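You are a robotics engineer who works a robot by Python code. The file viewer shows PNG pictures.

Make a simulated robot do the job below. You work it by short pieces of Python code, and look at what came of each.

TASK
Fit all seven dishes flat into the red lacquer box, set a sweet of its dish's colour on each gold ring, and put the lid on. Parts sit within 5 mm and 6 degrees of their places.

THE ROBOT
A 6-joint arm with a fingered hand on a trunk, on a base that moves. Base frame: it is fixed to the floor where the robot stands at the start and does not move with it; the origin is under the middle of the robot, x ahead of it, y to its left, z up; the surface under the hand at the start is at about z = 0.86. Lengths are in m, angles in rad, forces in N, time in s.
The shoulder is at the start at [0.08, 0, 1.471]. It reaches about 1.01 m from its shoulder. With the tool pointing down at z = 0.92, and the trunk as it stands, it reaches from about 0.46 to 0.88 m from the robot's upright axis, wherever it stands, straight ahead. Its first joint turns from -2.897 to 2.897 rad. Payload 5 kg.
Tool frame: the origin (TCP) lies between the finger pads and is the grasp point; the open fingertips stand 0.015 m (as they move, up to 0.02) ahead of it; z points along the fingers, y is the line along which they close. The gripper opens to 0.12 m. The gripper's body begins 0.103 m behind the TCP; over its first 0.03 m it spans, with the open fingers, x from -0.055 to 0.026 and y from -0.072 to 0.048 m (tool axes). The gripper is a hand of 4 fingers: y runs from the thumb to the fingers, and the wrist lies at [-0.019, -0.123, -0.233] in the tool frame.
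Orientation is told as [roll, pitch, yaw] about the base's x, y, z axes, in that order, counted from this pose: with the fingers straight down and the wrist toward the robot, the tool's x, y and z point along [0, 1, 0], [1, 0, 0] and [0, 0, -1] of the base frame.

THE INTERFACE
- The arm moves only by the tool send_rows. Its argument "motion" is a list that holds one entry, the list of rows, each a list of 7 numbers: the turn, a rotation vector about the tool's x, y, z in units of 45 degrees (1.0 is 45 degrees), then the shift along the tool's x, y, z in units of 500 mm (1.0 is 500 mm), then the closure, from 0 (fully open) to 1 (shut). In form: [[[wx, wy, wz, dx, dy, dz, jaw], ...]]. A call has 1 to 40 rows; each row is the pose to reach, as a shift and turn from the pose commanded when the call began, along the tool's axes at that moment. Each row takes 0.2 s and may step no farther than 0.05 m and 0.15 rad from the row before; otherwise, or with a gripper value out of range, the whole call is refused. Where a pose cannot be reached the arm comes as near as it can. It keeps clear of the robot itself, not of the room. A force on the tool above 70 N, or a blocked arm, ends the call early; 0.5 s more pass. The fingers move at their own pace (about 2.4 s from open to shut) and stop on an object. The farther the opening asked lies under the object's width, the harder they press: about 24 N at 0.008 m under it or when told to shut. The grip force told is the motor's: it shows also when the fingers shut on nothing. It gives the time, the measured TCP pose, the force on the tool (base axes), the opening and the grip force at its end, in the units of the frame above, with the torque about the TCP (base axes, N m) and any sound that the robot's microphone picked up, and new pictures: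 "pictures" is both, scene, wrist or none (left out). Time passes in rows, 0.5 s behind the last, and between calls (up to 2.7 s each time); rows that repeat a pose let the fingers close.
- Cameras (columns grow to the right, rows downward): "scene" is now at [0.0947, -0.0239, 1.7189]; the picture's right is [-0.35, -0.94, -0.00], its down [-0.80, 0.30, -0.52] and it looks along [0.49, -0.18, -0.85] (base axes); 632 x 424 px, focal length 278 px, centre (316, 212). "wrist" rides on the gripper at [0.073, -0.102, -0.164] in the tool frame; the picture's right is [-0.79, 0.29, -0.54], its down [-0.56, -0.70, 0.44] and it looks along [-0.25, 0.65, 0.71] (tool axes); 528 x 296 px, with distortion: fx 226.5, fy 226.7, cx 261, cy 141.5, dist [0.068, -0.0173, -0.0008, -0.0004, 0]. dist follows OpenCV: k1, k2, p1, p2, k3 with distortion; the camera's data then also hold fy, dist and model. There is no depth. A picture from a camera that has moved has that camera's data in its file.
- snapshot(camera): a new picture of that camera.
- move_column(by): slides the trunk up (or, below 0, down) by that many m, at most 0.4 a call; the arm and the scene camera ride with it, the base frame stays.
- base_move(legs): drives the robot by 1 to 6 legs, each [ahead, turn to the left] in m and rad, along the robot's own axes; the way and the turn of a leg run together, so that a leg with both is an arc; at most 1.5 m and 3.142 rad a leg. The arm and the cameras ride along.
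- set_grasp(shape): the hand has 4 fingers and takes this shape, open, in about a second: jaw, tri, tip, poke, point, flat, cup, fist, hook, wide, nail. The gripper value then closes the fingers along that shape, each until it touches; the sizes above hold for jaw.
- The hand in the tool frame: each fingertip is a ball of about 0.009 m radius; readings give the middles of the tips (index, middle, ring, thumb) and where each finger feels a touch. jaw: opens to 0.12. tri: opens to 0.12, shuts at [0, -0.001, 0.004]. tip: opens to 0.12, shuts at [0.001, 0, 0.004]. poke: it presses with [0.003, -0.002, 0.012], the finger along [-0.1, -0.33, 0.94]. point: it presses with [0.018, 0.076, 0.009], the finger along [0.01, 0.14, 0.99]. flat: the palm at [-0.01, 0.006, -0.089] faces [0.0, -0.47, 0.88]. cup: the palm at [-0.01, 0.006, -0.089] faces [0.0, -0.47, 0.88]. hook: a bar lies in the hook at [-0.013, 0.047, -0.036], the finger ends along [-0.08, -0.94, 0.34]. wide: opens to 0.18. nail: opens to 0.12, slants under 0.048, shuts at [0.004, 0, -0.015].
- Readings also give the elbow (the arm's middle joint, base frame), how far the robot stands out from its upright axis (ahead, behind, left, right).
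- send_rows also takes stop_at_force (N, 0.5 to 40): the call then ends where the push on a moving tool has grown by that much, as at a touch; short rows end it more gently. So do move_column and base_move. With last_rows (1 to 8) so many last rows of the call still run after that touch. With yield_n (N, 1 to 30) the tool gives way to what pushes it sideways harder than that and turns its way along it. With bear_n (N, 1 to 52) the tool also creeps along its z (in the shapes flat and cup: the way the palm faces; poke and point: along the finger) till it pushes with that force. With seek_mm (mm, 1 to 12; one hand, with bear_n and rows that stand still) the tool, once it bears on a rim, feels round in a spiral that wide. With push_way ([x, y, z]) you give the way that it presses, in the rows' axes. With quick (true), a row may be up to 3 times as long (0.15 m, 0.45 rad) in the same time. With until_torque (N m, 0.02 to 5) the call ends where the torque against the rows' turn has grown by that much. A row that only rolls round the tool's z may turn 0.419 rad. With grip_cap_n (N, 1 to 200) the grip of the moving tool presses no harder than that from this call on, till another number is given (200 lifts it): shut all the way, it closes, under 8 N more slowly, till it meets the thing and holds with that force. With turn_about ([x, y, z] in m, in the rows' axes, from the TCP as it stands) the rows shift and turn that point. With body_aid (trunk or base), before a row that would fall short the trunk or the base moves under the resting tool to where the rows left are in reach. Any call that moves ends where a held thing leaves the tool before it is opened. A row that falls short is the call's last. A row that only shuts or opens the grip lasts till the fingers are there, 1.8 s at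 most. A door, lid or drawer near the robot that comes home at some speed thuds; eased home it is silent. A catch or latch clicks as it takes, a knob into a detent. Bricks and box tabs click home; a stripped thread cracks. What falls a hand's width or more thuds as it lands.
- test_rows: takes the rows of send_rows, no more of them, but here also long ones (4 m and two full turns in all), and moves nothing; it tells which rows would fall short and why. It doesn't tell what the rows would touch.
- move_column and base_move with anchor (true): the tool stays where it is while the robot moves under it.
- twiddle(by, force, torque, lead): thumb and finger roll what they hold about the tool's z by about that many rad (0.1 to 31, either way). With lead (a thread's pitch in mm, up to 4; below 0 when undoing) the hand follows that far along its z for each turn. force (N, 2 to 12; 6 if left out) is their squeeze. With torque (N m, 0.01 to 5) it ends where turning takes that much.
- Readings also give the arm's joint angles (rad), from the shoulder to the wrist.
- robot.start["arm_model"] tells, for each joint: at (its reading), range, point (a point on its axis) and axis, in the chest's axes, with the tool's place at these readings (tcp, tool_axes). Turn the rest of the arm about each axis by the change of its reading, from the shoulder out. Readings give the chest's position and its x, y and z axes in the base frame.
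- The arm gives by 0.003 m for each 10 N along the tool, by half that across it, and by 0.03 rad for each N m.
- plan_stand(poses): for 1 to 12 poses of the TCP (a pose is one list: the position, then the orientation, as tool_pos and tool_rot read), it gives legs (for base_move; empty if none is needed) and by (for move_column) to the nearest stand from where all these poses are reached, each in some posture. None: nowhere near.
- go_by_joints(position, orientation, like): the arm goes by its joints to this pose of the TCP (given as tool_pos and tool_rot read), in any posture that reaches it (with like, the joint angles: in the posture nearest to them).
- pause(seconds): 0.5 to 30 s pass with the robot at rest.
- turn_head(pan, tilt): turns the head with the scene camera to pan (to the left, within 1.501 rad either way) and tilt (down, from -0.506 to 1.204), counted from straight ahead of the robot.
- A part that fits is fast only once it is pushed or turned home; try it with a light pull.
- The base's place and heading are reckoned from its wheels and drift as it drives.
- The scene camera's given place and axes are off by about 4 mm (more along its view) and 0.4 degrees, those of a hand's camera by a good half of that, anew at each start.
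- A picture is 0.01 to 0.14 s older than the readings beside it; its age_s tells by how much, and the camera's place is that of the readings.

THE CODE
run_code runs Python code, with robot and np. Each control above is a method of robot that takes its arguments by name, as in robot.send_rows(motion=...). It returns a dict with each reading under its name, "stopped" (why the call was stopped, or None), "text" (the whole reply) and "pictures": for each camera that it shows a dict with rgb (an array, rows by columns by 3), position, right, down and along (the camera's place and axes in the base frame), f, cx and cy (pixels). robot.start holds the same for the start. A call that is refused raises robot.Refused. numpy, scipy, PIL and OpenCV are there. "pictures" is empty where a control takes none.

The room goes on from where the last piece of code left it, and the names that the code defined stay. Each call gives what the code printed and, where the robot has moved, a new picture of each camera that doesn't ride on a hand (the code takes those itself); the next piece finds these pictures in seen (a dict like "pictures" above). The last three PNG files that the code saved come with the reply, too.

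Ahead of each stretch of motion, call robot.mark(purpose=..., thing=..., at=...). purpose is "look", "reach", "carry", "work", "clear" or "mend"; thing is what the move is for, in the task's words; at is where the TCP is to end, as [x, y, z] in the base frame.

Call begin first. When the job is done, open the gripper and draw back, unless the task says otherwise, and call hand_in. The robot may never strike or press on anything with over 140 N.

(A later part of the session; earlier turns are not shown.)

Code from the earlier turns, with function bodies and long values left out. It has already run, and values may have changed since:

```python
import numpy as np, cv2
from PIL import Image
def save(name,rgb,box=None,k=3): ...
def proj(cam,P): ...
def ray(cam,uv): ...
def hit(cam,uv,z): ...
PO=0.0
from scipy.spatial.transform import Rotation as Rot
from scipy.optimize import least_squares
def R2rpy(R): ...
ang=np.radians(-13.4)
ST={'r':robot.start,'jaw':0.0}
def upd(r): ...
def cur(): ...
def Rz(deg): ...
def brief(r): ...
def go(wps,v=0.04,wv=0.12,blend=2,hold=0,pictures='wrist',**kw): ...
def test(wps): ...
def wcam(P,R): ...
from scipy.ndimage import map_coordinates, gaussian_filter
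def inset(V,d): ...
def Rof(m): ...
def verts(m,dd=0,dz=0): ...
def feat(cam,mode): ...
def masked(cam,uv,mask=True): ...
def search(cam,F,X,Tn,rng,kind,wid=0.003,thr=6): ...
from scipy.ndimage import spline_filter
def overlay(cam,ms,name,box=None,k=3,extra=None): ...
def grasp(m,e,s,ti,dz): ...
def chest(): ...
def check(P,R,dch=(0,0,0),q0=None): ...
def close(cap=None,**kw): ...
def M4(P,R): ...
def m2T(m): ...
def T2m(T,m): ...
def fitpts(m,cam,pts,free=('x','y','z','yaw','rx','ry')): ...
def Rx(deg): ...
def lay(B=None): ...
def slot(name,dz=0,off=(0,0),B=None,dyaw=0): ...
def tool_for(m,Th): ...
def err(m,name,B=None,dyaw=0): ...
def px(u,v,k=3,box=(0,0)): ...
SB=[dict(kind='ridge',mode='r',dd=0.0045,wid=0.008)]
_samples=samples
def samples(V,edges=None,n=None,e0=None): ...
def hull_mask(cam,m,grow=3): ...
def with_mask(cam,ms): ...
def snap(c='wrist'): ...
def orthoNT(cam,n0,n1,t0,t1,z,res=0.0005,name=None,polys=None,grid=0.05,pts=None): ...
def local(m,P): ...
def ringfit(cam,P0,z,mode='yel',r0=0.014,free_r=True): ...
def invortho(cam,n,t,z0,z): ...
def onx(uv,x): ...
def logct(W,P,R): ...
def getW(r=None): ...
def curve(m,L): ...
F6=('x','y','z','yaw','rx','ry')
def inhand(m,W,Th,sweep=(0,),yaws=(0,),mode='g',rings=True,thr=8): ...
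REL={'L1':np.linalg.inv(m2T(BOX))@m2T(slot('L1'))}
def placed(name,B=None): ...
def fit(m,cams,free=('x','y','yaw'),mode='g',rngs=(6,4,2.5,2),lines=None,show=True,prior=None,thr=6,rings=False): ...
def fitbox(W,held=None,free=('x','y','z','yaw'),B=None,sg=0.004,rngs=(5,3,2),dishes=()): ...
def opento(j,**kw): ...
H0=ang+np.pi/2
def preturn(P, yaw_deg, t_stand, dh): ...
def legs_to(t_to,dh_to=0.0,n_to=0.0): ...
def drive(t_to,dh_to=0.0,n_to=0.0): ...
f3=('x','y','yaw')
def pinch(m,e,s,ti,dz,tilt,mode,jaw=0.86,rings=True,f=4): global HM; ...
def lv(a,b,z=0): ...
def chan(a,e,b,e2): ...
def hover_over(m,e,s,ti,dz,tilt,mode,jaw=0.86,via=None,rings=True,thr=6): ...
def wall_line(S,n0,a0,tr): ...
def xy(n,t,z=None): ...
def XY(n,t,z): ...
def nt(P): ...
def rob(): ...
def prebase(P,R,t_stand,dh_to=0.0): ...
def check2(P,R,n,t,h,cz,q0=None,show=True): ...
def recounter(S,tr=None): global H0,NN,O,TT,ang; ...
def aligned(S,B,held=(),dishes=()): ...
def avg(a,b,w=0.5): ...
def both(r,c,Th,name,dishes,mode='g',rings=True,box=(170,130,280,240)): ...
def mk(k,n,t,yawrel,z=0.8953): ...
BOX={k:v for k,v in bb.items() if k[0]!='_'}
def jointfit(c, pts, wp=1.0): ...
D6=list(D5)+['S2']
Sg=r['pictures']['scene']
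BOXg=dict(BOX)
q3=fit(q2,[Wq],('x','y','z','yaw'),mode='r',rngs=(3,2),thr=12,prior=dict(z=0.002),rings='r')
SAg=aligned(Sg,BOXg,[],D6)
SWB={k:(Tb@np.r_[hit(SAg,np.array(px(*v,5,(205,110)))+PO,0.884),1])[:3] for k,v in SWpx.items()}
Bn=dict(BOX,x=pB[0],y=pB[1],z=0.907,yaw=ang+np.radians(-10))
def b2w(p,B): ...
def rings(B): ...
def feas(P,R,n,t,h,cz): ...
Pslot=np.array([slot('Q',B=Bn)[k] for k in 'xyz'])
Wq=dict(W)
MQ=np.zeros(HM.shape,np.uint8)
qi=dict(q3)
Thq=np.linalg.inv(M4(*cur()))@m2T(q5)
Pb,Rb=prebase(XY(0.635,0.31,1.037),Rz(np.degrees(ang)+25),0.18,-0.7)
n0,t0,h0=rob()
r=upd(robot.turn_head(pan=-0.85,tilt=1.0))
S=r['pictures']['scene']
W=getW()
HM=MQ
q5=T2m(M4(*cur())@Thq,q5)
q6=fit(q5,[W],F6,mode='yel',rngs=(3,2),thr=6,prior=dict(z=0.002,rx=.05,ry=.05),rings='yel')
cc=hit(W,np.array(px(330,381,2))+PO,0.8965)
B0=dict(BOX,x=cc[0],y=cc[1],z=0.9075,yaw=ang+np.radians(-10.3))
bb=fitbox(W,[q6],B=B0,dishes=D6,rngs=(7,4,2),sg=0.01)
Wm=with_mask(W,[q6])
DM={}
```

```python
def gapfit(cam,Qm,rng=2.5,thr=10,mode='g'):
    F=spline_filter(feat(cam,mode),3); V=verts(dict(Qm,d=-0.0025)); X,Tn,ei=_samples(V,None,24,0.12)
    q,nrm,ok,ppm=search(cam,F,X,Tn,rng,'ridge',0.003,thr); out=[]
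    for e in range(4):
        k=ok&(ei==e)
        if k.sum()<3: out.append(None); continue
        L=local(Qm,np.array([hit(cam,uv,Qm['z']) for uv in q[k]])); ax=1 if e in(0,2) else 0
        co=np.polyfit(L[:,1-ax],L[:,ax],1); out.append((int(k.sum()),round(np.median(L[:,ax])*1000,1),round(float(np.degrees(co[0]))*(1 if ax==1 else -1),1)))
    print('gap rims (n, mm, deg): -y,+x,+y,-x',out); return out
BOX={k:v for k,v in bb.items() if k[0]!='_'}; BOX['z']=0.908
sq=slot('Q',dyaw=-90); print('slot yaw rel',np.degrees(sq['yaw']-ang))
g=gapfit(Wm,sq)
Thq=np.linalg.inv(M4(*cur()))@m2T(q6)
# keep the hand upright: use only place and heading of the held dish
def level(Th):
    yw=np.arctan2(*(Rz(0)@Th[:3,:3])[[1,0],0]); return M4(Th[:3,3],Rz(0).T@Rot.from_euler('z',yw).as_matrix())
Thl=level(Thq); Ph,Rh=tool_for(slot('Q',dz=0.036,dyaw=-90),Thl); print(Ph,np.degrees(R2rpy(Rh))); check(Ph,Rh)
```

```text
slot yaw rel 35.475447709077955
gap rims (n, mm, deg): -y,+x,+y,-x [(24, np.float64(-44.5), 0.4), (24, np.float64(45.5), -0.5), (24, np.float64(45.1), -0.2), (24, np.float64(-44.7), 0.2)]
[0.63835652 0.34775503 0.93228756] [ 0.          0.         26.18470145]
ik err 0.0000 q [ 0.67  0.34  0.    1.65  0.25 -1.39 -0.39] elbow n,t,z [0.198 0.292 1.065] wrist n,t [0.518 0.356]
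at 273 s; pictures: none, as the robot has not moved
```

```python
r=go([(Ph+lv(-0.01,0,0.035),Rh,None,0.035),(Ph,Rh,None,0.016)],hold=1,pictures='both')
W=getW(r); W['mask']=MQ
q6=T2m(M4(*cur())@Thq,q6)
q6=fit(q6,[W],F6,mode='yel',rngs=(3,2),thr=6,prior=dict(z=0.002,rx=.03,ry=.03),rings='yel'); print('verts in tool',np.round((verts(q6)-cur()[0])@cur()[1]*1000,1))
bb=fitbox(W,[q6],dishes=D6); err(q6,'Q',bb,-90); err(q6,'Q',BOX,-90)
Wm=with_mask(W,[q6]); g=gapfit(Wm,sq); print('dish in slot frame',np.round(local(sq,verts(q6))*1000,1))
overlay(W,[q6]+[placed(n,bb) for n in D6],'w.png',(80,60,340,296),4)
S=r['pictures']['scene']; save('s.png',S['rgb'],(215,150,315,250),9)
```

```text
t 275.7 stop: None pos [0.6384 0.3479 0.9324] rot [ 0.1 -0.2 26.2] F [1.2, 0.2, -1.2] T [0.0, -0.04, 0.0] w 0.0791 gf 15.7
   | touch: [[0.0114, 0.0423, 0.0057], [-0.0117, 0.0426, 0.003], -, [0.0005, -0.0413, 0.0029]]
   | joints allow a turn about the tool's z of: [2.269, -1.92]
Q {'x': 0.6366, 'y': 0.3464, 'z': 0.9327, 'yaw': 26.56, 'rx': 1.71, 'ry': 0.61} mad 0.10 good 67 [[0, 15, 24, 9], [24]]
verts in tool [[-40.7 -42.    0.3]
 [-40.2  37.9   1.4]
 [ 39.7  37.4  -0.9]
 [ 39.1 -42.5  -2. ]]
B {'x': 0.6185, 'y': 0.2878, 'z': 0.9084, 'yaw': -18.35} mad 0.53 good 92 [[0, 4, 34, 19], [0, 4, 18, 20], [0, 0, 0], [0, 18, 0], [1, 2, 0], [0, 0, 0, 0], [24, 20, 24], [0, 0, 0]]
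  Q corner errors mm (layout X,Y,z) [[1.3, 1.4, 35.0], [1.2, 1.3, 34.1], [1.3, 1.2, 36.5], [1.4, 1.3, 37.4]] yaw -0.1
  Q corner errors mm (layout X,Y,z) [[0.2, 0.0, 35.4], [0.2, 0.1, 34.6], [0.2, 0.1, 37.0], [0.1, 0.0, 37.8]] yaw 0.1
gap rims (n, mm, deg): -y,+x,+y,-x [None, None, (21, np.float64(44.3), -0.0), (12, np.float64(-44.4), 0.7)]
dish in slot frame [[-39.8 -39.8  35.4]
 [ 40.1 -39.7  34.6]
 [ 40.   40.1  37. ]
 [-39.9  40.   37.8]]
at 276 s; pictures: scene, w.png, s.png
```

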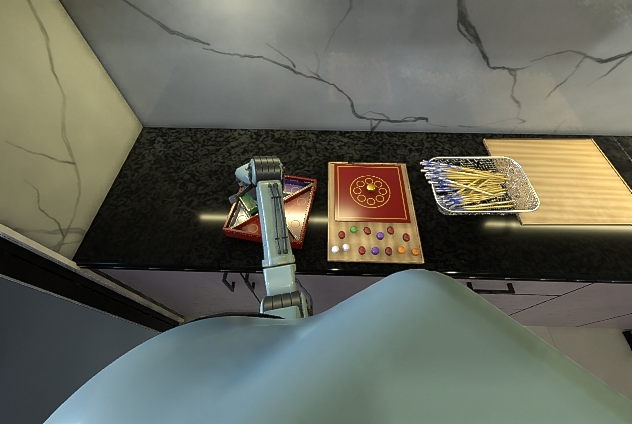

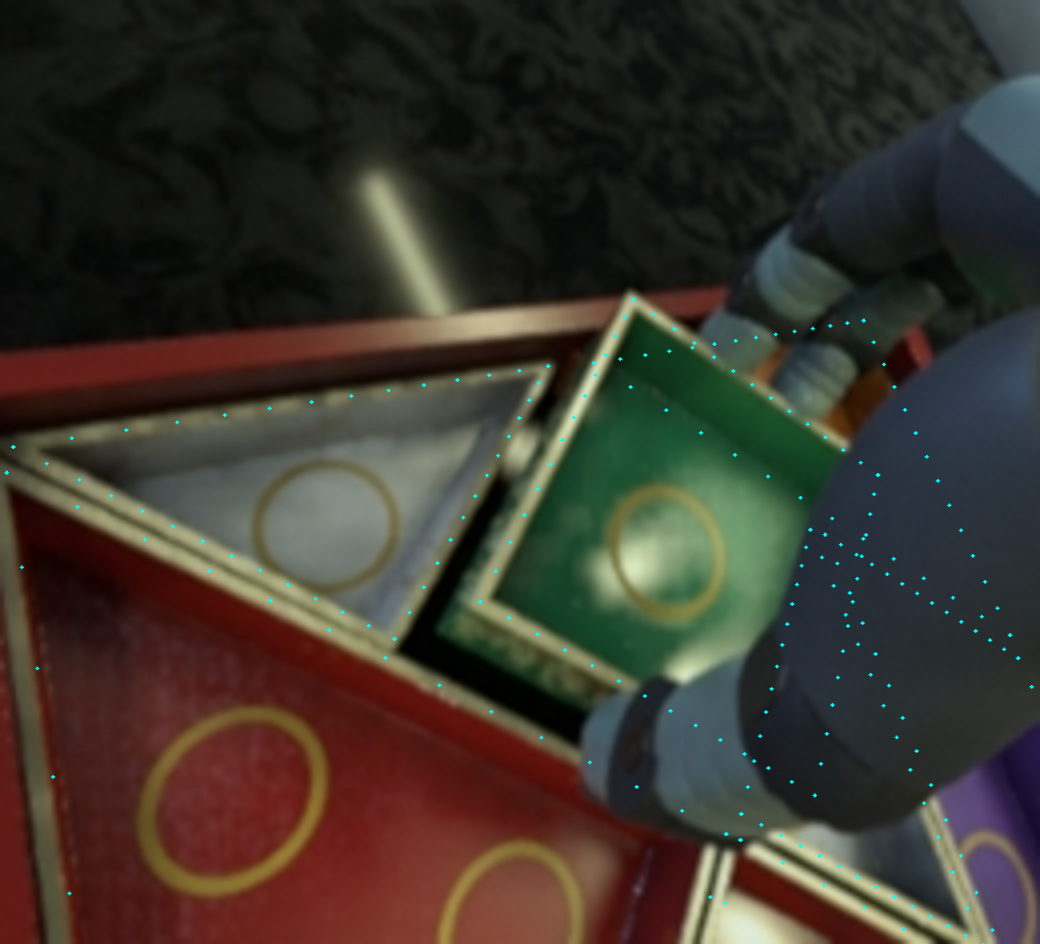

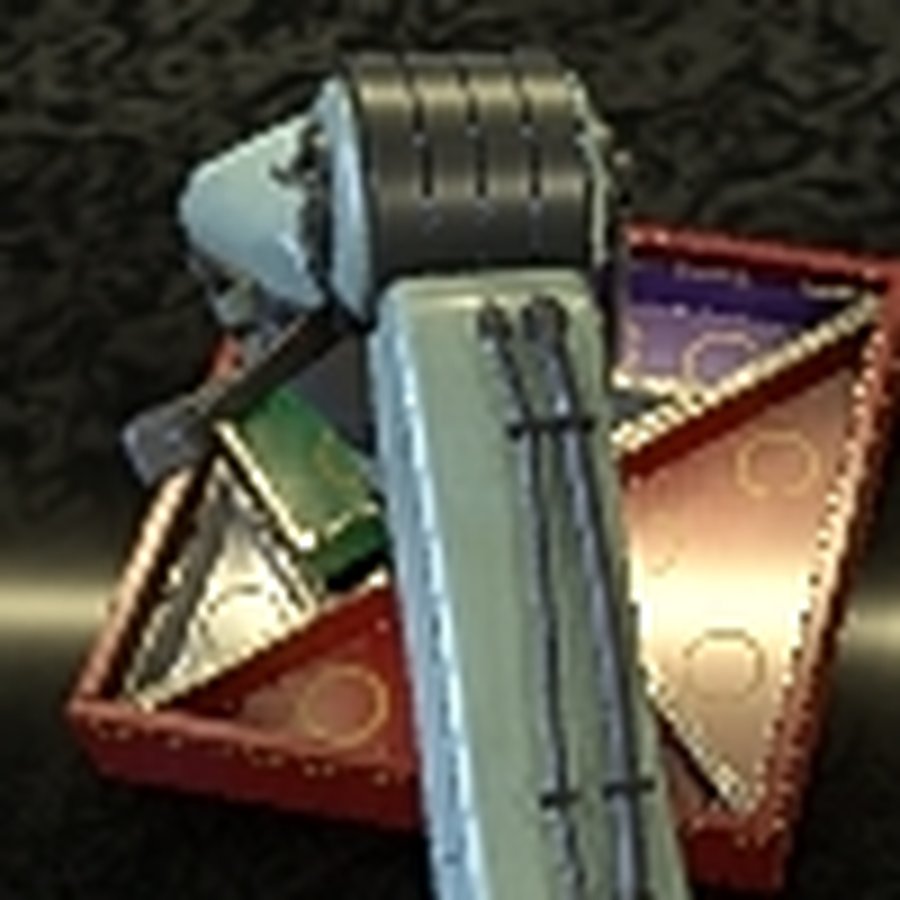

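```python
P,R=cur(); d=Rof(sq)@np.array([0.0003,-0.0006,0])
r=go([(np.r_[(P+d)[:2],0.9095],R,None)],v=0.006,blend=1,hold=1,stop_at_force=2.5)
W=getW(r); W['mask']=MQ
q7=T2m(M4(*cur())@Thq,q6)
q7=fit(q7,[W],F6,mode='yel',rngs=(3,2),thr=6,prior=dict(z=0.002,rx=.03,ry=.03),rings='yel'); print('dish in slot frame',np.round(local(sq,verts(q7))*1000,1))
overlay(W,[q7],'w.png',(120,80,320,280),5)
```

```text
t 277.9 stop: None pos [0.6386 0.3485 0.9094] rot [ 0.1 -0.2 26.2] F [-0.3, 0.9, -0.6] T [0.0, -0.02, -0.01] w 0.0791 gf 16.0
   | touch: [[0.0106, 0.042, 0.0049], [-0.0106, 0.0426, 0.0037], -, [-0.0003, -0.0411, 0.0035]]
   | joints allow a turn about the tool's z of: [2.618, -1.745]
Q {'x': 0.6366, 'y': 0.347, 'z': 0.9097, 'yaw': 26.62, 'rx': 1.56, 'ry': 0.5} mad 0.10 good 67 [[0, 15, 24, 9], [24]]
dish in slot frame [[-39.4 -39.3  12.5]
 [ 40.4 -39.1  11.8]
 [ 40.3  40.7  14. ]
 [-39.6  40.5  14.7]]
at 278 s; pictures: scene, w.png
```

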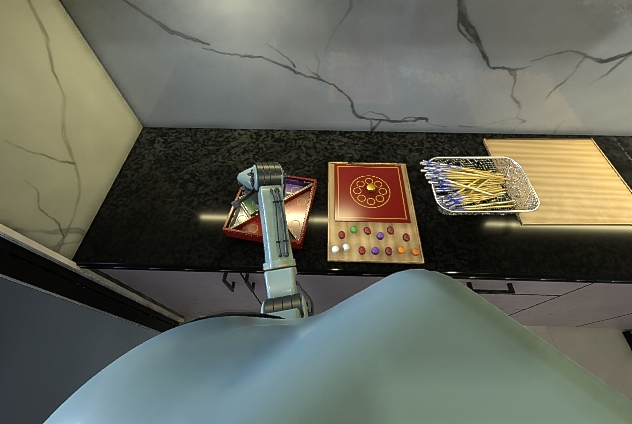

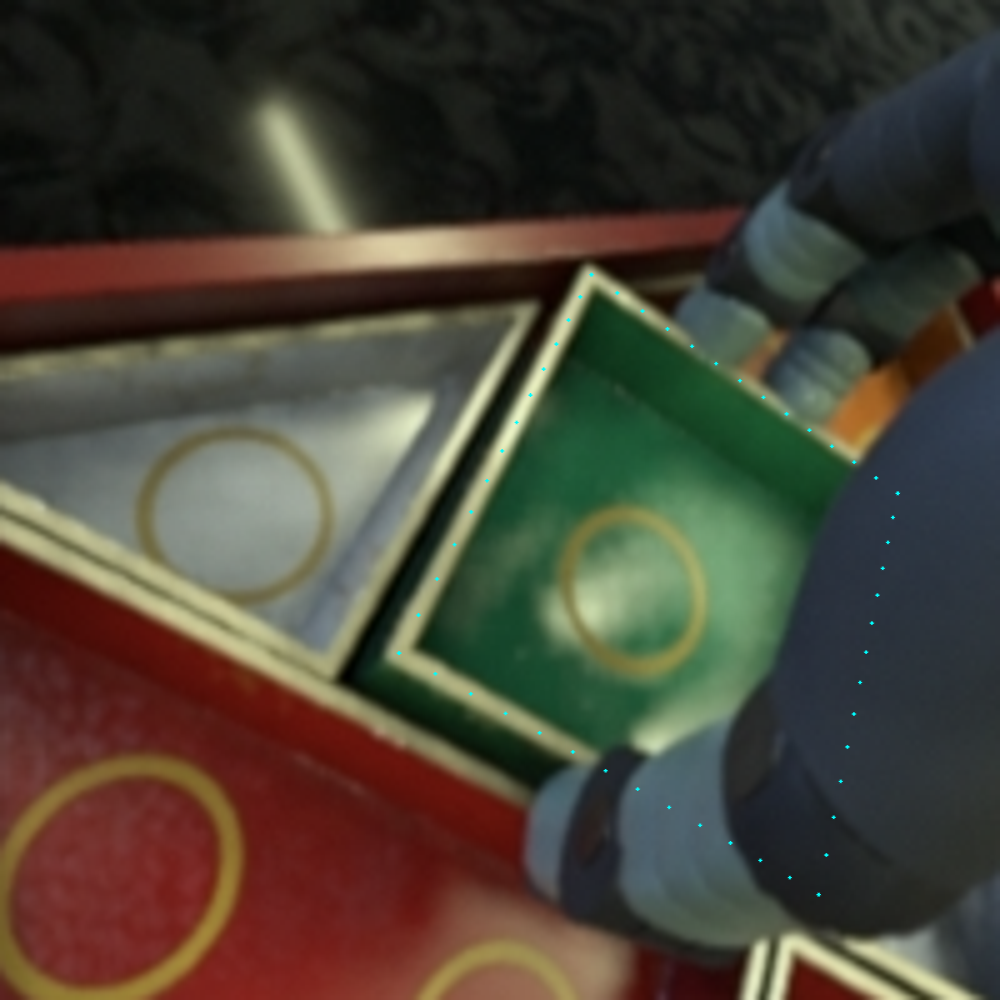

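```python
robot.mark(purpose='clear',thing='green square dish',at=[float(v) for v in cur()[0]+[0,0,0.05]])
r=opento(0.26); print(r['fingertips'])
W=getW(r); W['mask']=MQ
q8=fit(dict(sq),[W],F6,mode='g',rngs=(2,1.5),thr=8,prior=dict(z=0.003,rx=.05,ry=.05),rings='yel'); print('dish in slot frame',np.round(local(sq,verts(q8))*1000,1))
overlay(W,[q8],'w.png',(120,80,320,280),5)
```

```text
t 279.4 stop: None pos [0.6386 0.3485 0.9099] rot [ 0.1 -0.2 26.2] F [-0.8, 0.5, -0.8] T [-0.02, -0.01, 0.04] w 0.0904 gf 0.0
   | mean force: [-0.18, 0.0, -0.57]
   | joints allow a turn about the tool's z of: [2.618, -1.745]
[[0.0117, 0.0532, 0.0049], [-0.0106, 0.0534, 0.0038], [-0.0327, -0.007, -0.067], [0.0002, -0.0543, 0.0045]]
Q {'x': 0.6361, 'y': 0.348, 'z': 0.8969, 'yaw': 26.92, 'rx': 1.0, 'ry': 0.4} mad 0.13 good 75 [[0, 23, 24, 10], [22]]
dish in slot frame [[-39.3 -38.4  -0. ]
 [ 40.6 -37.8  -0.6]
 [ 40.   42.    0.8]
 [-39.8  41.4   1.4]]
at 279 s; pictures: scene, w.png
```

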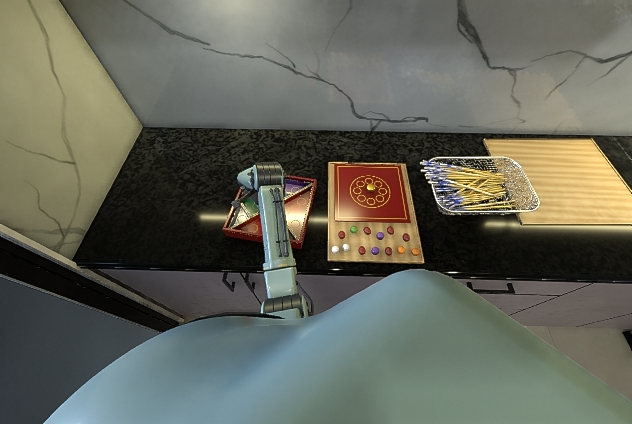

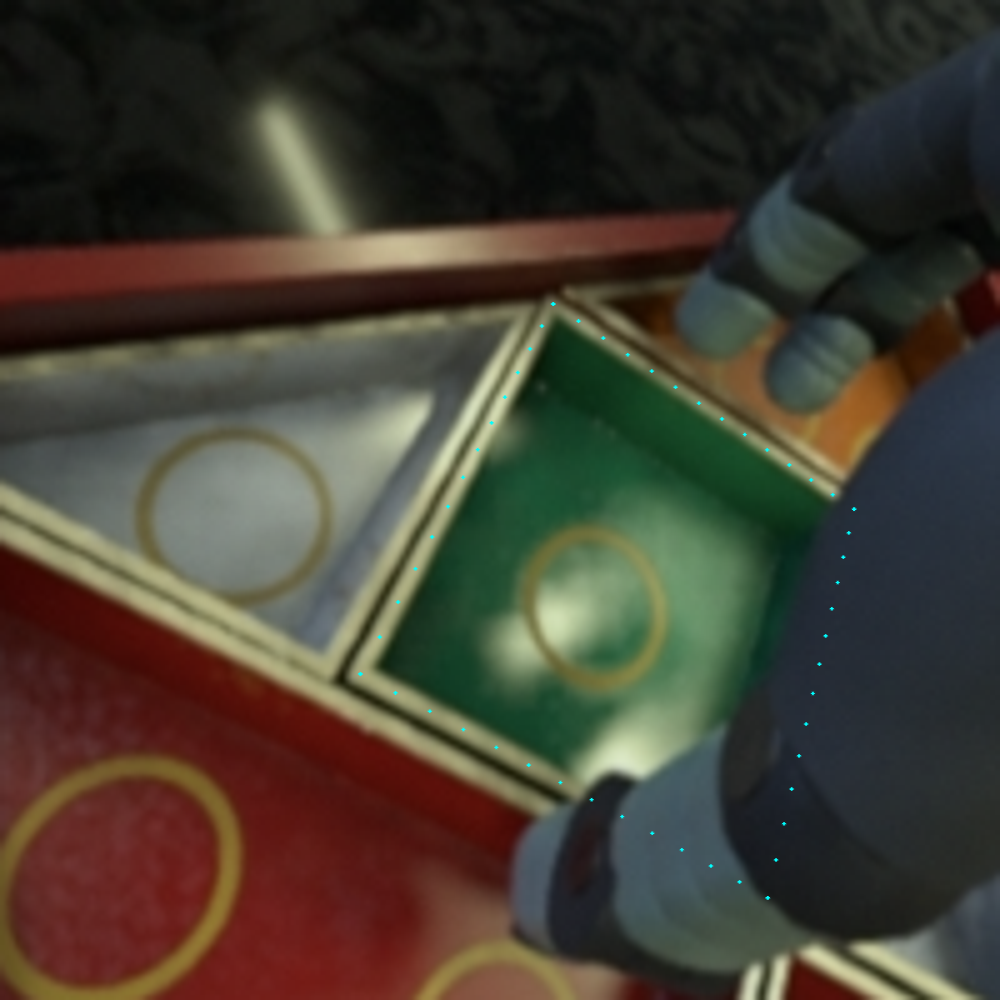

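```python
REL['Q']=np.linalg.inv(m2T(BOX))@m2T(dict(q8,rx=0,ry=0,z=sq['z'])); D7=D6+['Q']
S=seen['scene']; Sb=S
bs=fit(dict(BOX,x=BOX['x']+0.006,y=BOX['y']-0.003),[with_mask(S,[])],f3,lines=[dict(SB[0],dd=0.0041)]+[dict(kind='ridge',mode='g',thr=25,fn=(lambda m,nm=nm:samples(verts(placed(nm,m))))) for nm in D7],rngs=(3,2,1.2))
print('scene-wrist offset',bs['x']-BOX['x'],bs['y']-BOX['y'],np.degrees(bs['yaw']-BOX['yaw']))
SW={k:b2w(v,BOX) for k,v in SWB.items()}
im=orthoNT(SAg,0.38,0.84,-0.15,0.24,0.882,res=0.0004,name='o.png')
save('s.png',Sg['rgb'],(318,190,442,255),10)
overlay(S,[],'s2.png',(320,210,430,270),10,extra=[v+[bs['x']-BOX['x'],bs['y']-BOX['y'],0] for v in SW.values()])
```

```text
B {'x': 0.6243, 'y': 0.2881, 'yaw': -18.7} mad 0.34 good 271 [[54, 36, 47, 38], [21, 11, 15], [14, 16, 8], [10, 12, 6], [10, 24, 17, 5], [18, 23, 17], [1, 2, 6], [4, 0, 22, 4]]
scene-wrist offset 0.00682059347453301 -0.0011971343118419298 -0.19170665751104768
at 279 s; pictures: o.png, s.png, s2.png
```

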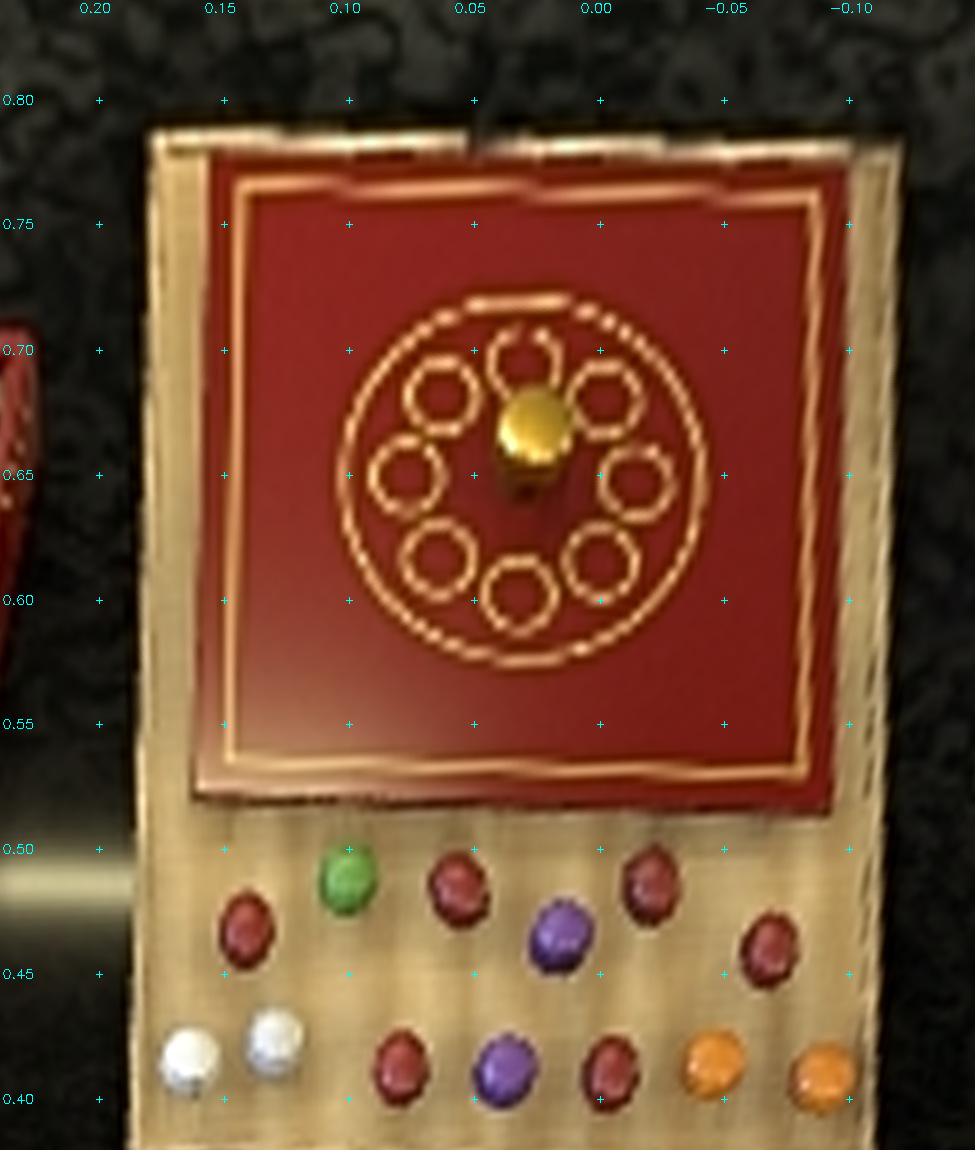

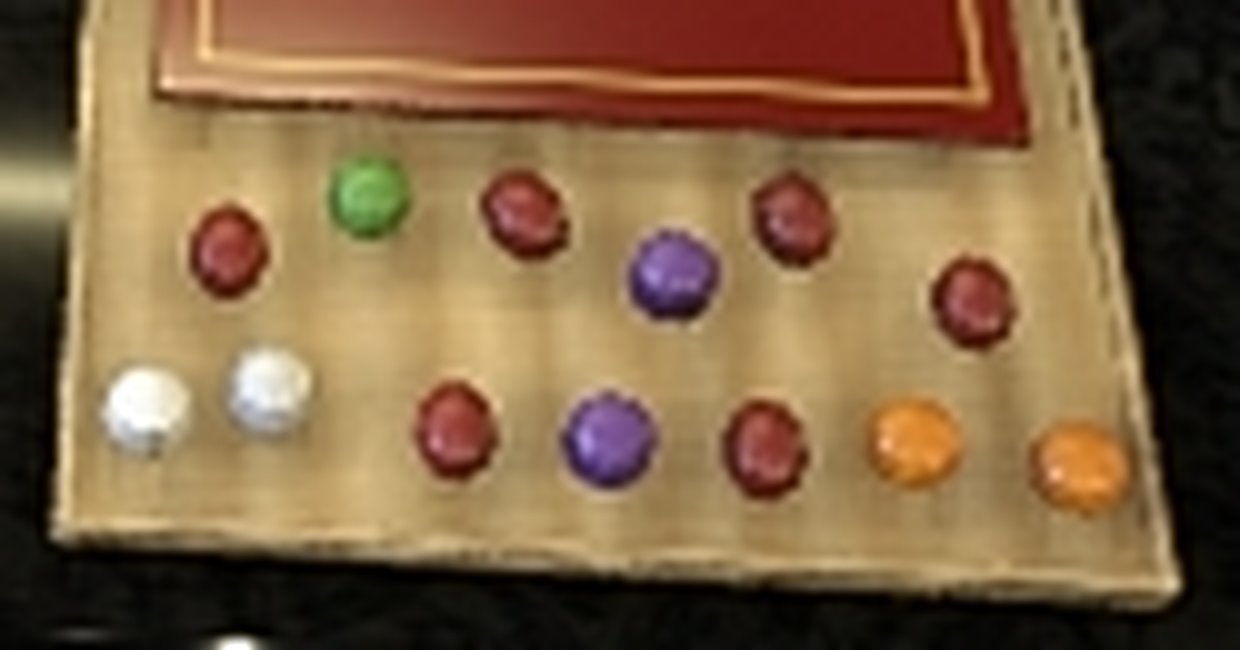

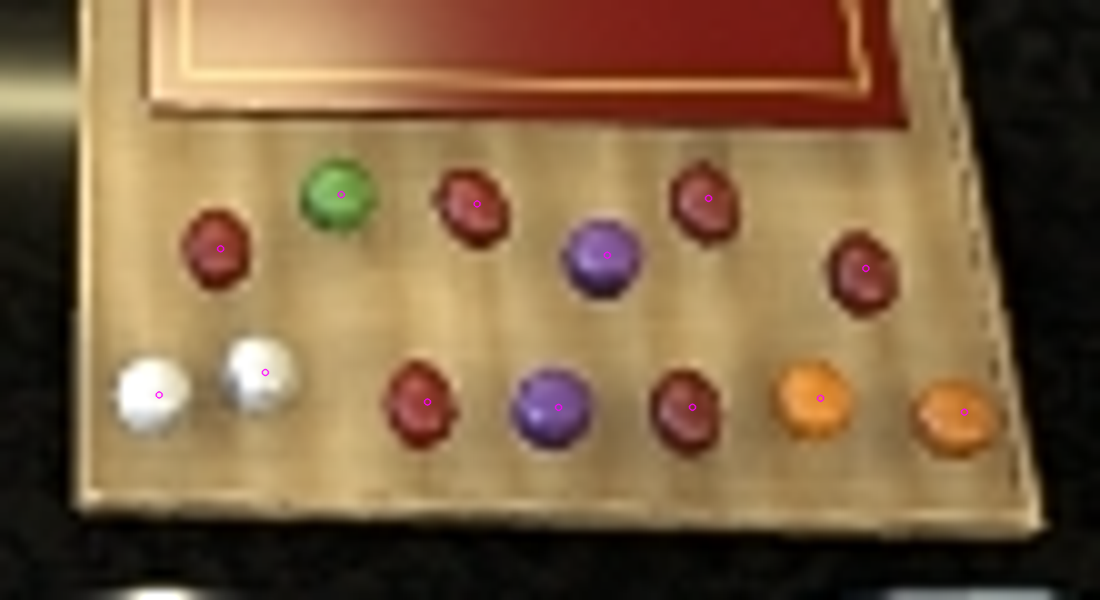

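```python
P,R=cur()
r=go([(P+[0,0,0.02],R,0.26,0.02),(P+xy(-0.02,-0.03,0.065),R,0.2,0.04)],blend=1,pictures='wrist')
W7=getW(r); save('w7.png',W7['rgb'],None,2)
robot.mark(purpose='reach',thing='green sweet',at=[float(v) for v in SW['g']])
r=upd(robot.set_grasp(shape='tip')); ST['jaw']=0.0; brief(r); print(r['fingertips'])
Ph=np.r_[SW['g'][:2],0.955]; Rh=Rz(np.degrees(ang)+30); check(Ph,Rh)
r=go([(Ph+xy(0.03,0.10,0.02),Rh,0.5,0.045),(Ph,Rh,0.72,0.03)],hold=2,pictures='both'); print(r['fingertips'])
W=getW(r); save('w.png',W['rgb'],None,2)
S=r['pictures']['scene']; save('s.png',S['rgb'],(215,130,435,270),5)
```

```text
t 280.6 stop: None pos [0.615  0.3199 0.9731] rot [ 0.1 -0.5 26.1] F [0.1, 0.6, 0.1] T [0.03, 0.0, -0.01] w 0.0978 gf 0.0
   | joints allow a turn about the tool's z of: [1.745, -1.396]
t 281.6 stop: None pos [0.615  0.3201 0.973 ] rot [-0.1 -0.2 26.1] F [-0.8, 0.3, -0.4] T [0.0, 0.03, -0.01] w 0.1133 gf 0.2
[[0.0013, 0.0688, 0.0028], [-0.0117, -0.0038, -0.0531], [-0.033, -0.0094, -0.0652], [-0.001, -0.0691, 0.0021]]
ik err 0.0000 q [ 1.41  0.24  0.    1.85  0.56 -1.72 -0.87] elbow n,t,z [0.146 0.188 1.05 ] wrist n,t [0.414 0.027]
t 285.0 stop: None pos [0.4898 0.0296 0.9557] rot [ 0.1  0.  21.3] F [0.8, 0.0, 0.0] T [0.0, 0.01, 0.02] w 0.0323 gf 0.0
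   | mean force: [0.11, -0.01, -0.13]
   | joints allow a turn about the tool's z of: [2.094, -0.524]
[[0.0004, 0.0249, 0.0056], [-0.0117, -0.0039, -0.0548], [-0.0316, -0.0087, -0.0653], [0.0, -0.0269, 0.0031]]
at 285 s; pictures: scene, w7.png, w.png, s.png
```

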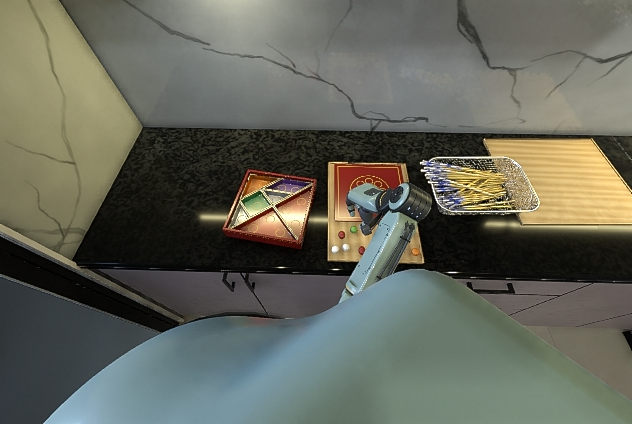

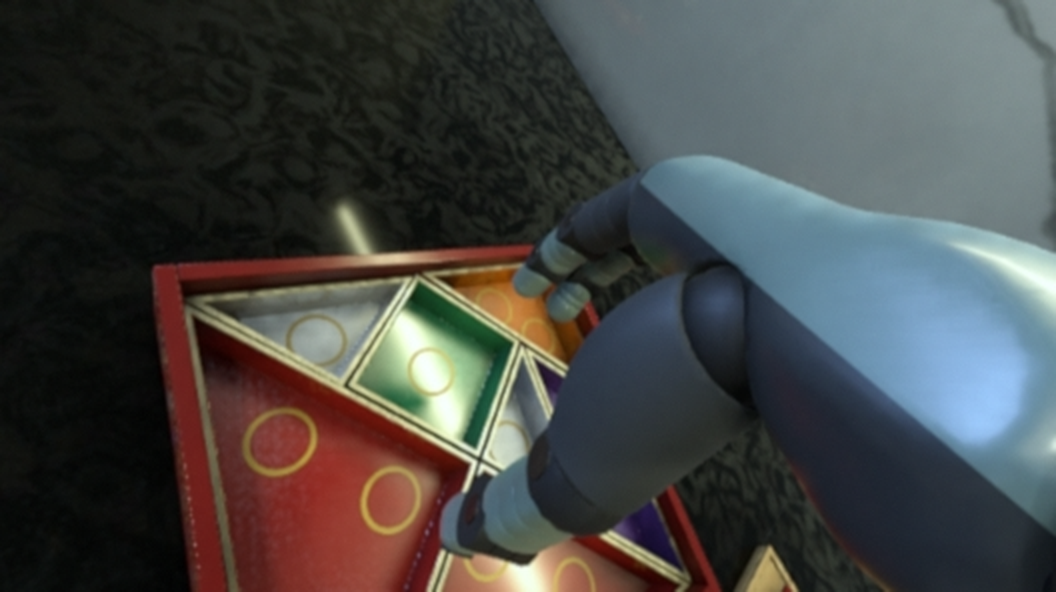

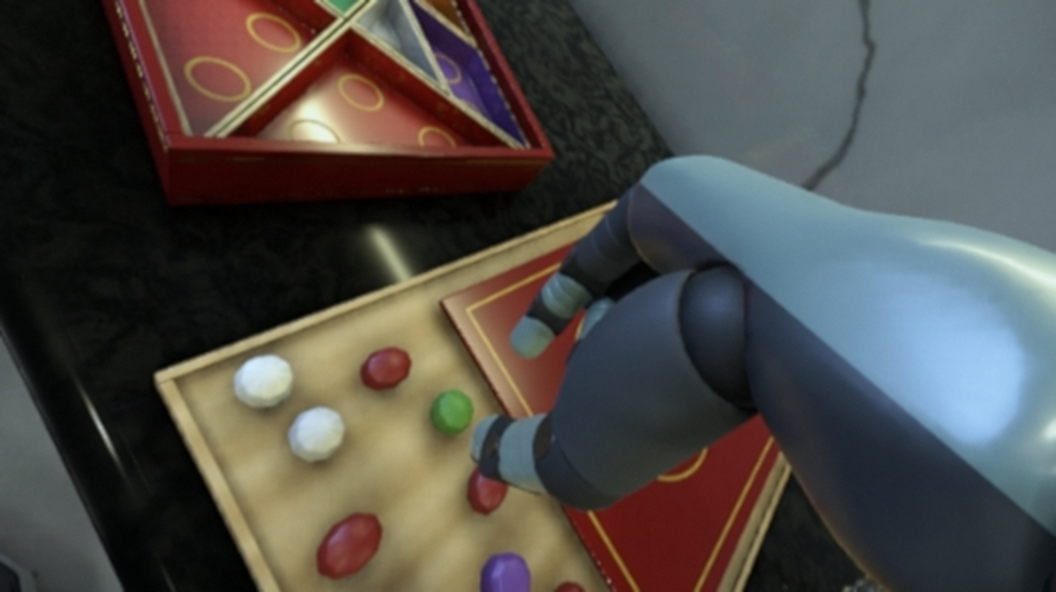

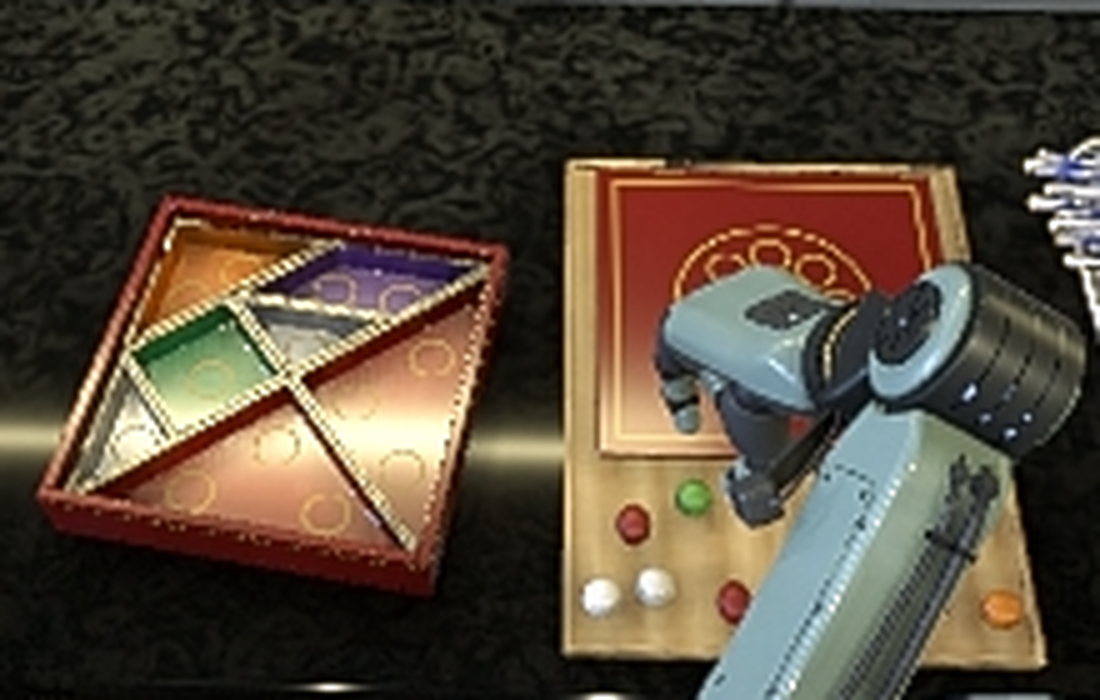

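```python
W1=W; S1s=S
save('a.png',W['rgb'],(100,160,300,296),6)
# finger profile: back-project on the tool plane x=0
P,R=cur(); ys=np.arange(-0.09,0.09,0.0002); zs=np.arange(-0.08,0.03,0.0002)
YY,ZZ=np.meshgrid(ys,zs); X3=P+YY[...,None]*R[:,1]+ZZ[...,None]*R[:,2]
uv=proj(W,X3); im=cv2.remap(W['rgb'].astype(np.uint8),(uv[...,0]-PO).astype(np.float32),(uv[...,1]-PO).astype(np.float32),cv2.INTER_CUBIC); im=np.ascontiguousarray(im)
for y in np.arange(-0.08,0.09,0.02):
    for z in np.arange(-0.06,0.03,0.02): cv2.drawMarker(im,(int((y+0.09)/0.0002),int((z+0.08)/0.0002)),(0,255,255),cv2.MARKER_CROSS,9,1)
for t_ in (r['fingertips'][0],r['fingertips'][3]): cv2.circle(im,(int((t_[1]+0.09)/0.0002),int((t_[2]+0.08)/0.0002)),45,(255,0,255),1)
Image.fromarray(im).save('b.png')
```

```text
at 285 s; pictures: a.png, b.png
```

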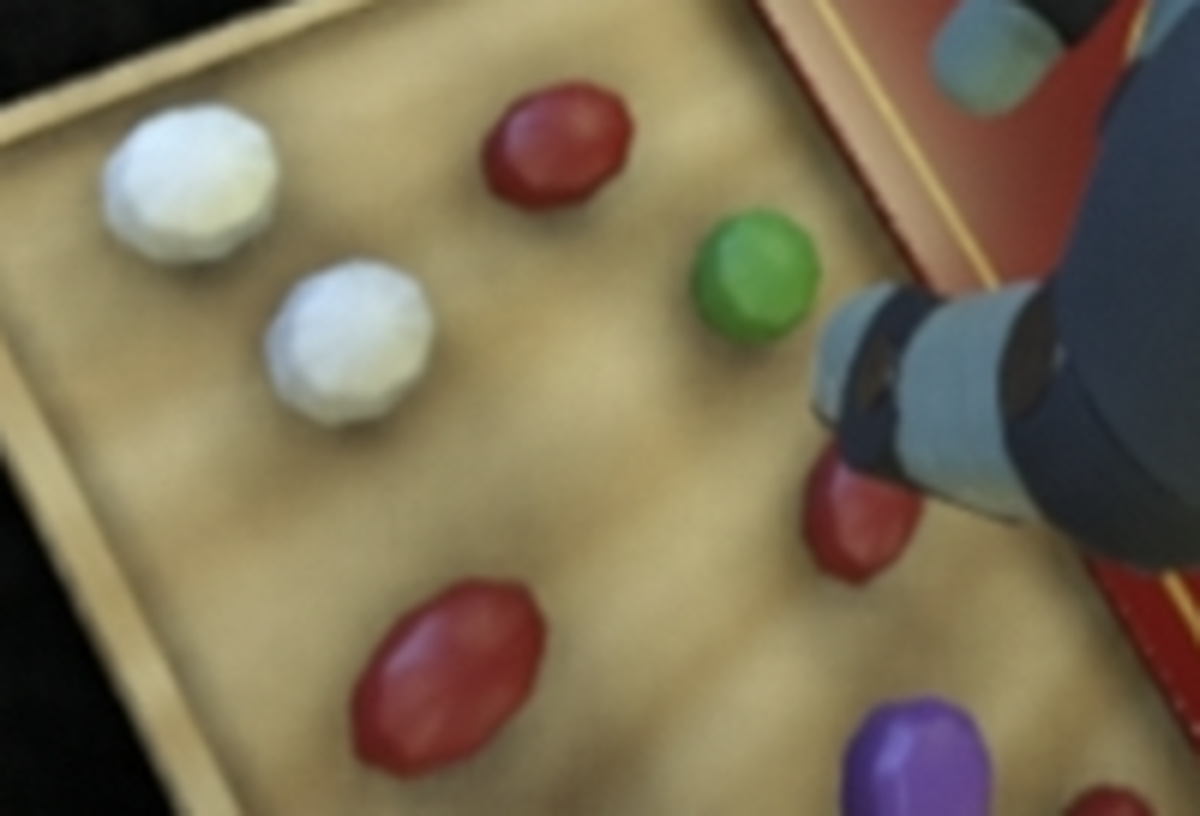

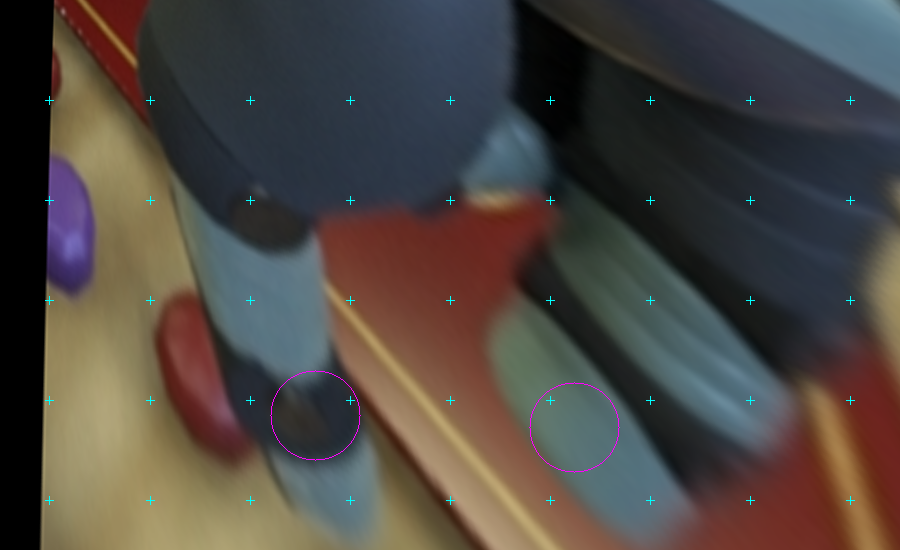

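```python
def sil(cam,P,rad=0.013,N=36,usemask=True):
    # outline points by colour change along rays from the projected centre
    im=np.asarray(cam['rgb']).astype(float); c=proj(cam,P); d=P-cam['position']; dist=np.linalg.norm(d); d/=dist
    e1=np.cross(d,[0,0,1.]); e1/=np.linalg.norm(e1); e2=np.cross(d,e1)
    s=im.sum(2)+30; F=np.stack([(im[...,0]-im[...,1])/s*3,(im[...,1]-im[...,2])/s*3,s/765*0.5],-1)
    rs=np.linspace(0.45,1.65,61)*rad; out=[]
    for th in np.linspace(0,2*np.pi,N,endpoint=False):
        u=np.cos(th)*e1+np.sin(th)*e2; uv=proj(cam,P+rs[:,None]*u)
        if not masked(cam,uv[[10,30,40]],usemask).all(): continue
        v=np.stack([map_coordinates(F[...,k],[uv[:,1]-PO,uv[:,0]-PO],order=1,mode='nearest') for k in range(3)],-1)
        ppx=np.linalg.norm(uv[-1]-uv[0])/60; w=max(2,int(round(0.8/ppx)))
        g=np.zeros(61); g[w:-w]=np.linalg.norm(v[2*w:]-v[:-2*w],axis=1); k=g.argmax()
        if g[k]>0.03 and w<k<60-w: out.append(uv[k])
    return np.array(out)
def rays(cam,uvs): return np.array([ray(cam,u) for u in uvs])
def elldist(x,C,D):
    # distance (m) of rays from the ellipsoid's surface; x = cx,cy,cz,a,b,c,yaw
    A=Rot.from_euler('z',x[6]).as_matrix(); o=(C-x[:3])@A/x[3:6]; d=D@A/x[3:6]; d/=np.linalg.norm(d,axis=1)[:,None]
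    p=o-(d@o)[:,None]*d; n=np.linalg.norm(p,axis=1); return (n-1)/np.linalg.norm(p/n[:,None]/x[3:6],axis=1)
def fitsweet(x0,cams,free=(0,1),it=2,wts=None,usemask=True,sg=None):
    x=np.array(x0,float); free=list(free)
    sg=np.array(sg or [.01,.01,.004,.003,.003,.003,1.0])
    for _ in range(it):
        ob=[]
        for c in cams:
            u=sil(c,x[:3].copy(),float(np.mean(x[3:5])),usemask=usemask)
            ob.append((c,u,rays(c,u) if len(u) else None))
        def f(y):
            z=x.copy(); z[free]=y
            return np.r_[np.concatenate([elldist(z,c['position'],D)*1000*(1 if wts is None else wts[i]) for i,(c,u,D) in enumerate(ob) if D is not None]+[np.zeros(1)]),((z-x0)/sg)[free]*0.5]
        s=least_squares(f,x[free],loss='cauchy',f_scale=0.6,x_scale=[1 if i==6 else 0.001 for i in free]); x[free]=s.x
    e=s.fun[:-len(free)-1]
    return x,int((np.abs(e)<1).sum()),ob
def drawsw(cam,xs,name,box=None,k=5,obs=None,extra=None):
    im=Image.fromarray(np.asarray(cam['rgb']).astype(np.uint8)); box=box or (0,0,im.width,im.height); im=im.crop(box); im=np.array(im.resize((im.width*k,im.height*k),Image.BICUBIC))
    tp=lambda uv:np.round((uv-PO+.5-np.array(box[:2]))*k-.5).astype(np.int32)
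    rs=np.random.RandomState(0).randn(1500,3); rs/=np.linalg.norm(rs,axis=1)[:,None]
    for x in xs:
        uv=proj(cam,(rs*x[3:6])@Rot.from_euler('z',x[6]).as_matrix().T+x[:3]); uv=uv[uv[:,0]>-500]
        if len(uv)>5: cv2.polylines(im,[cv2.convexHull(tp(uv))],True,(0,255,255),1,cv2.LINE_AA)
    for u in (obs or []):
        for q in tp(u) if len(u) else []: cv2.circle(im,tuple(map(int,q)),2,(255,0,255),-1)
    for pl in (extra or []): cv2.polylines(im,[tp(proj(cam,pl))],True,(255,255,255),1,cv2.LINE_AA)
    Image.fromarray(im).save(name)
MT=np.zeros(HM.shape,np.uint8); cv2.fillPoly(MT,[np.array([(234,213),(243,205),(272,205),(283,178),(268,182),(253,174),(258,158),(320,85),(528,60),(528,296),(440,296),(380,212),(300,258),(275,250),(236,240)],np.int32)],255); HM=MT
def tocur(cam,Bold,Bnew):
    T=m2T(Bnew)@np.linalg.inv(m2T(Bold)); A=dict(cam); A['position']=T[:3,:3]@cam['position']+T[:3,3]
    for k in ('right','down','along'): A[k]=T[:3,:3]@cam[k]
    return A
SAg2=tocur(SAg,dict(BOXg,z=0.908),BOX); SAb=tocur(Sb,bs,BOX)
bw=fitbox(W1,[],dishes=D7)
SX={}
for k,p in SW.items():
    x0=np.r_[p[:2],0.882,(0.015,0.0105,0.009) if k[0]=='r' else (0.012,0.012,0.010),ang+(np.pi/2 if k[0]=='o' else 0)]
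    xs,n,ob=fitsweet(x0,[SAg2],(0,1,3,4,6) if k[0] in 'ro' else (0,1,3,4),wts=[.6]); SX[k]=xs
    s='%s scene nt %s ab %s yaw %.0f n%d'%(k,np.round(nt(xs[:3]),4),np.round(xs[3:5]*1000,1),np.degrees(xs[6]-ang),n)
    if k in ('w1','w2','r1','g','r5'):
        xw,n,ob=fitsweet(xs,[W1],(0,1,3,4,5,6)); s+=' | wrist nt %s abc %s yaw %.0f n%d'%(np.round(nt(xw[:3]),4),np.round(xw[3:6]*1000,1),np.degrees(xw[6]-ang),n)
        xw,n,ob=fitsweet(xw,[W1,SAg2,SAb],range(7),wts=[1,.5,.4]); s+=' | all nt %s z %.4f abc %s'%(np.round(nt(xw[:3]),4),xw[2],np.round(xw[3:6]*1000,1)); SX[k+'_']=xw
    print(s)
drawsw(W1,[v for k,v in SX.items() if k[-1]=='_'],'a.png',(100,160,300,296),6)
drawsw(SAg2,[v for k,v in SX.items() if k[-1]!='_'],'b.png',(318,190,442,255),10)
```

```text
B {'x': 0.6212, 'y': 0.2913, 'z': 0.9062, 'yaw': -18.63} mad 0.52 good 201 [[60, 39, 0, 20], [30, 39, 0, 20], [24, 24, 17], [24, 0, 0], [8, 0, 6], [18, 14, 23, 17], [0, 0, 0], [6, 19, 19], [2, 0, 0, 1]]
r1 scene nt [0.4913 0.1456] ab [14.1 11.3] yaw -1 n36 | wrist nt [0.4939 0.1456] abc [13.6 10.4  9. ] yaw -0 n36 | all nt [0.4958 0.1461] z 0.8769 abc [13.3 10.7 12.9]
g scene nt [0.5123 0.1053] ab [13.  12.1] yaw 0 n36 | wrist nt [0.5141 0.1063] abc [12.1 11.5  9.8] yaw -2 n32 | all nt [0.5156 0.1059] z 0.8784 abc [10.4 11.9 15.7]
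r2 scene nt [0.5087 0.0606] ab [14.6 11.2] yaw 30 n35
p1 scene nt [0.4915 0.0201] ab [12.2 12.2] yaw 0 n35
r3 scene nt [ 0.5121 -0.0162] ab [14.8 11.1] yaw 6 n36
r4 scene nt [ 0.4872 -0.0639] ab [14.6 10.9] yaw -0 n36
w1 scene nt [0.4383 0.1673] ab [11.7 11.7] yaw 0 n31 | wrist nt [0.4414 0.1672] abc [11.7 12.2 10.1] yaw -8 n36 | all nt [0.4424 0.1682] z 0.8767 abc [11.8 12.4  9.6]
w2 scene nt [0.4464 0.1337] ab [12.  10.8] yaw 0 n35 | wrist nt [0.4496 0.134 ] abc [11.8 12.1 10.4] yaw -19 n36 | all nt [0.4514 0.1343] z 0.8753 abc [12.2 12.3  7.8]
r5 scene nt [0.4371 0.0827] ab [14.  10.8] yaw 3 n35 | wrist nt [0.4404 0.0841] abc [13.6 10.6  9. ] yaw 1 n32 | all nt [0.4423 0.0826] z 0.8733 abc [14.2 11.1  9. ]
p2 scene nt [0.4371 0.0408] ab [12.8 11.9] yaw 0 n36
r6 scene nt [ 0.4366 -0.0014] ab [14.7 10.8] yaw -1 n34
o1 scene nt [ 0.4411 -0.0416] ab [12.9 13.7] yaw 76 n35
o2 scene nt [ 0.4372 -0.0893] ab [18.4 13.1] yaw 109 n31
at 285 s; pictures: a.png, b.png
```

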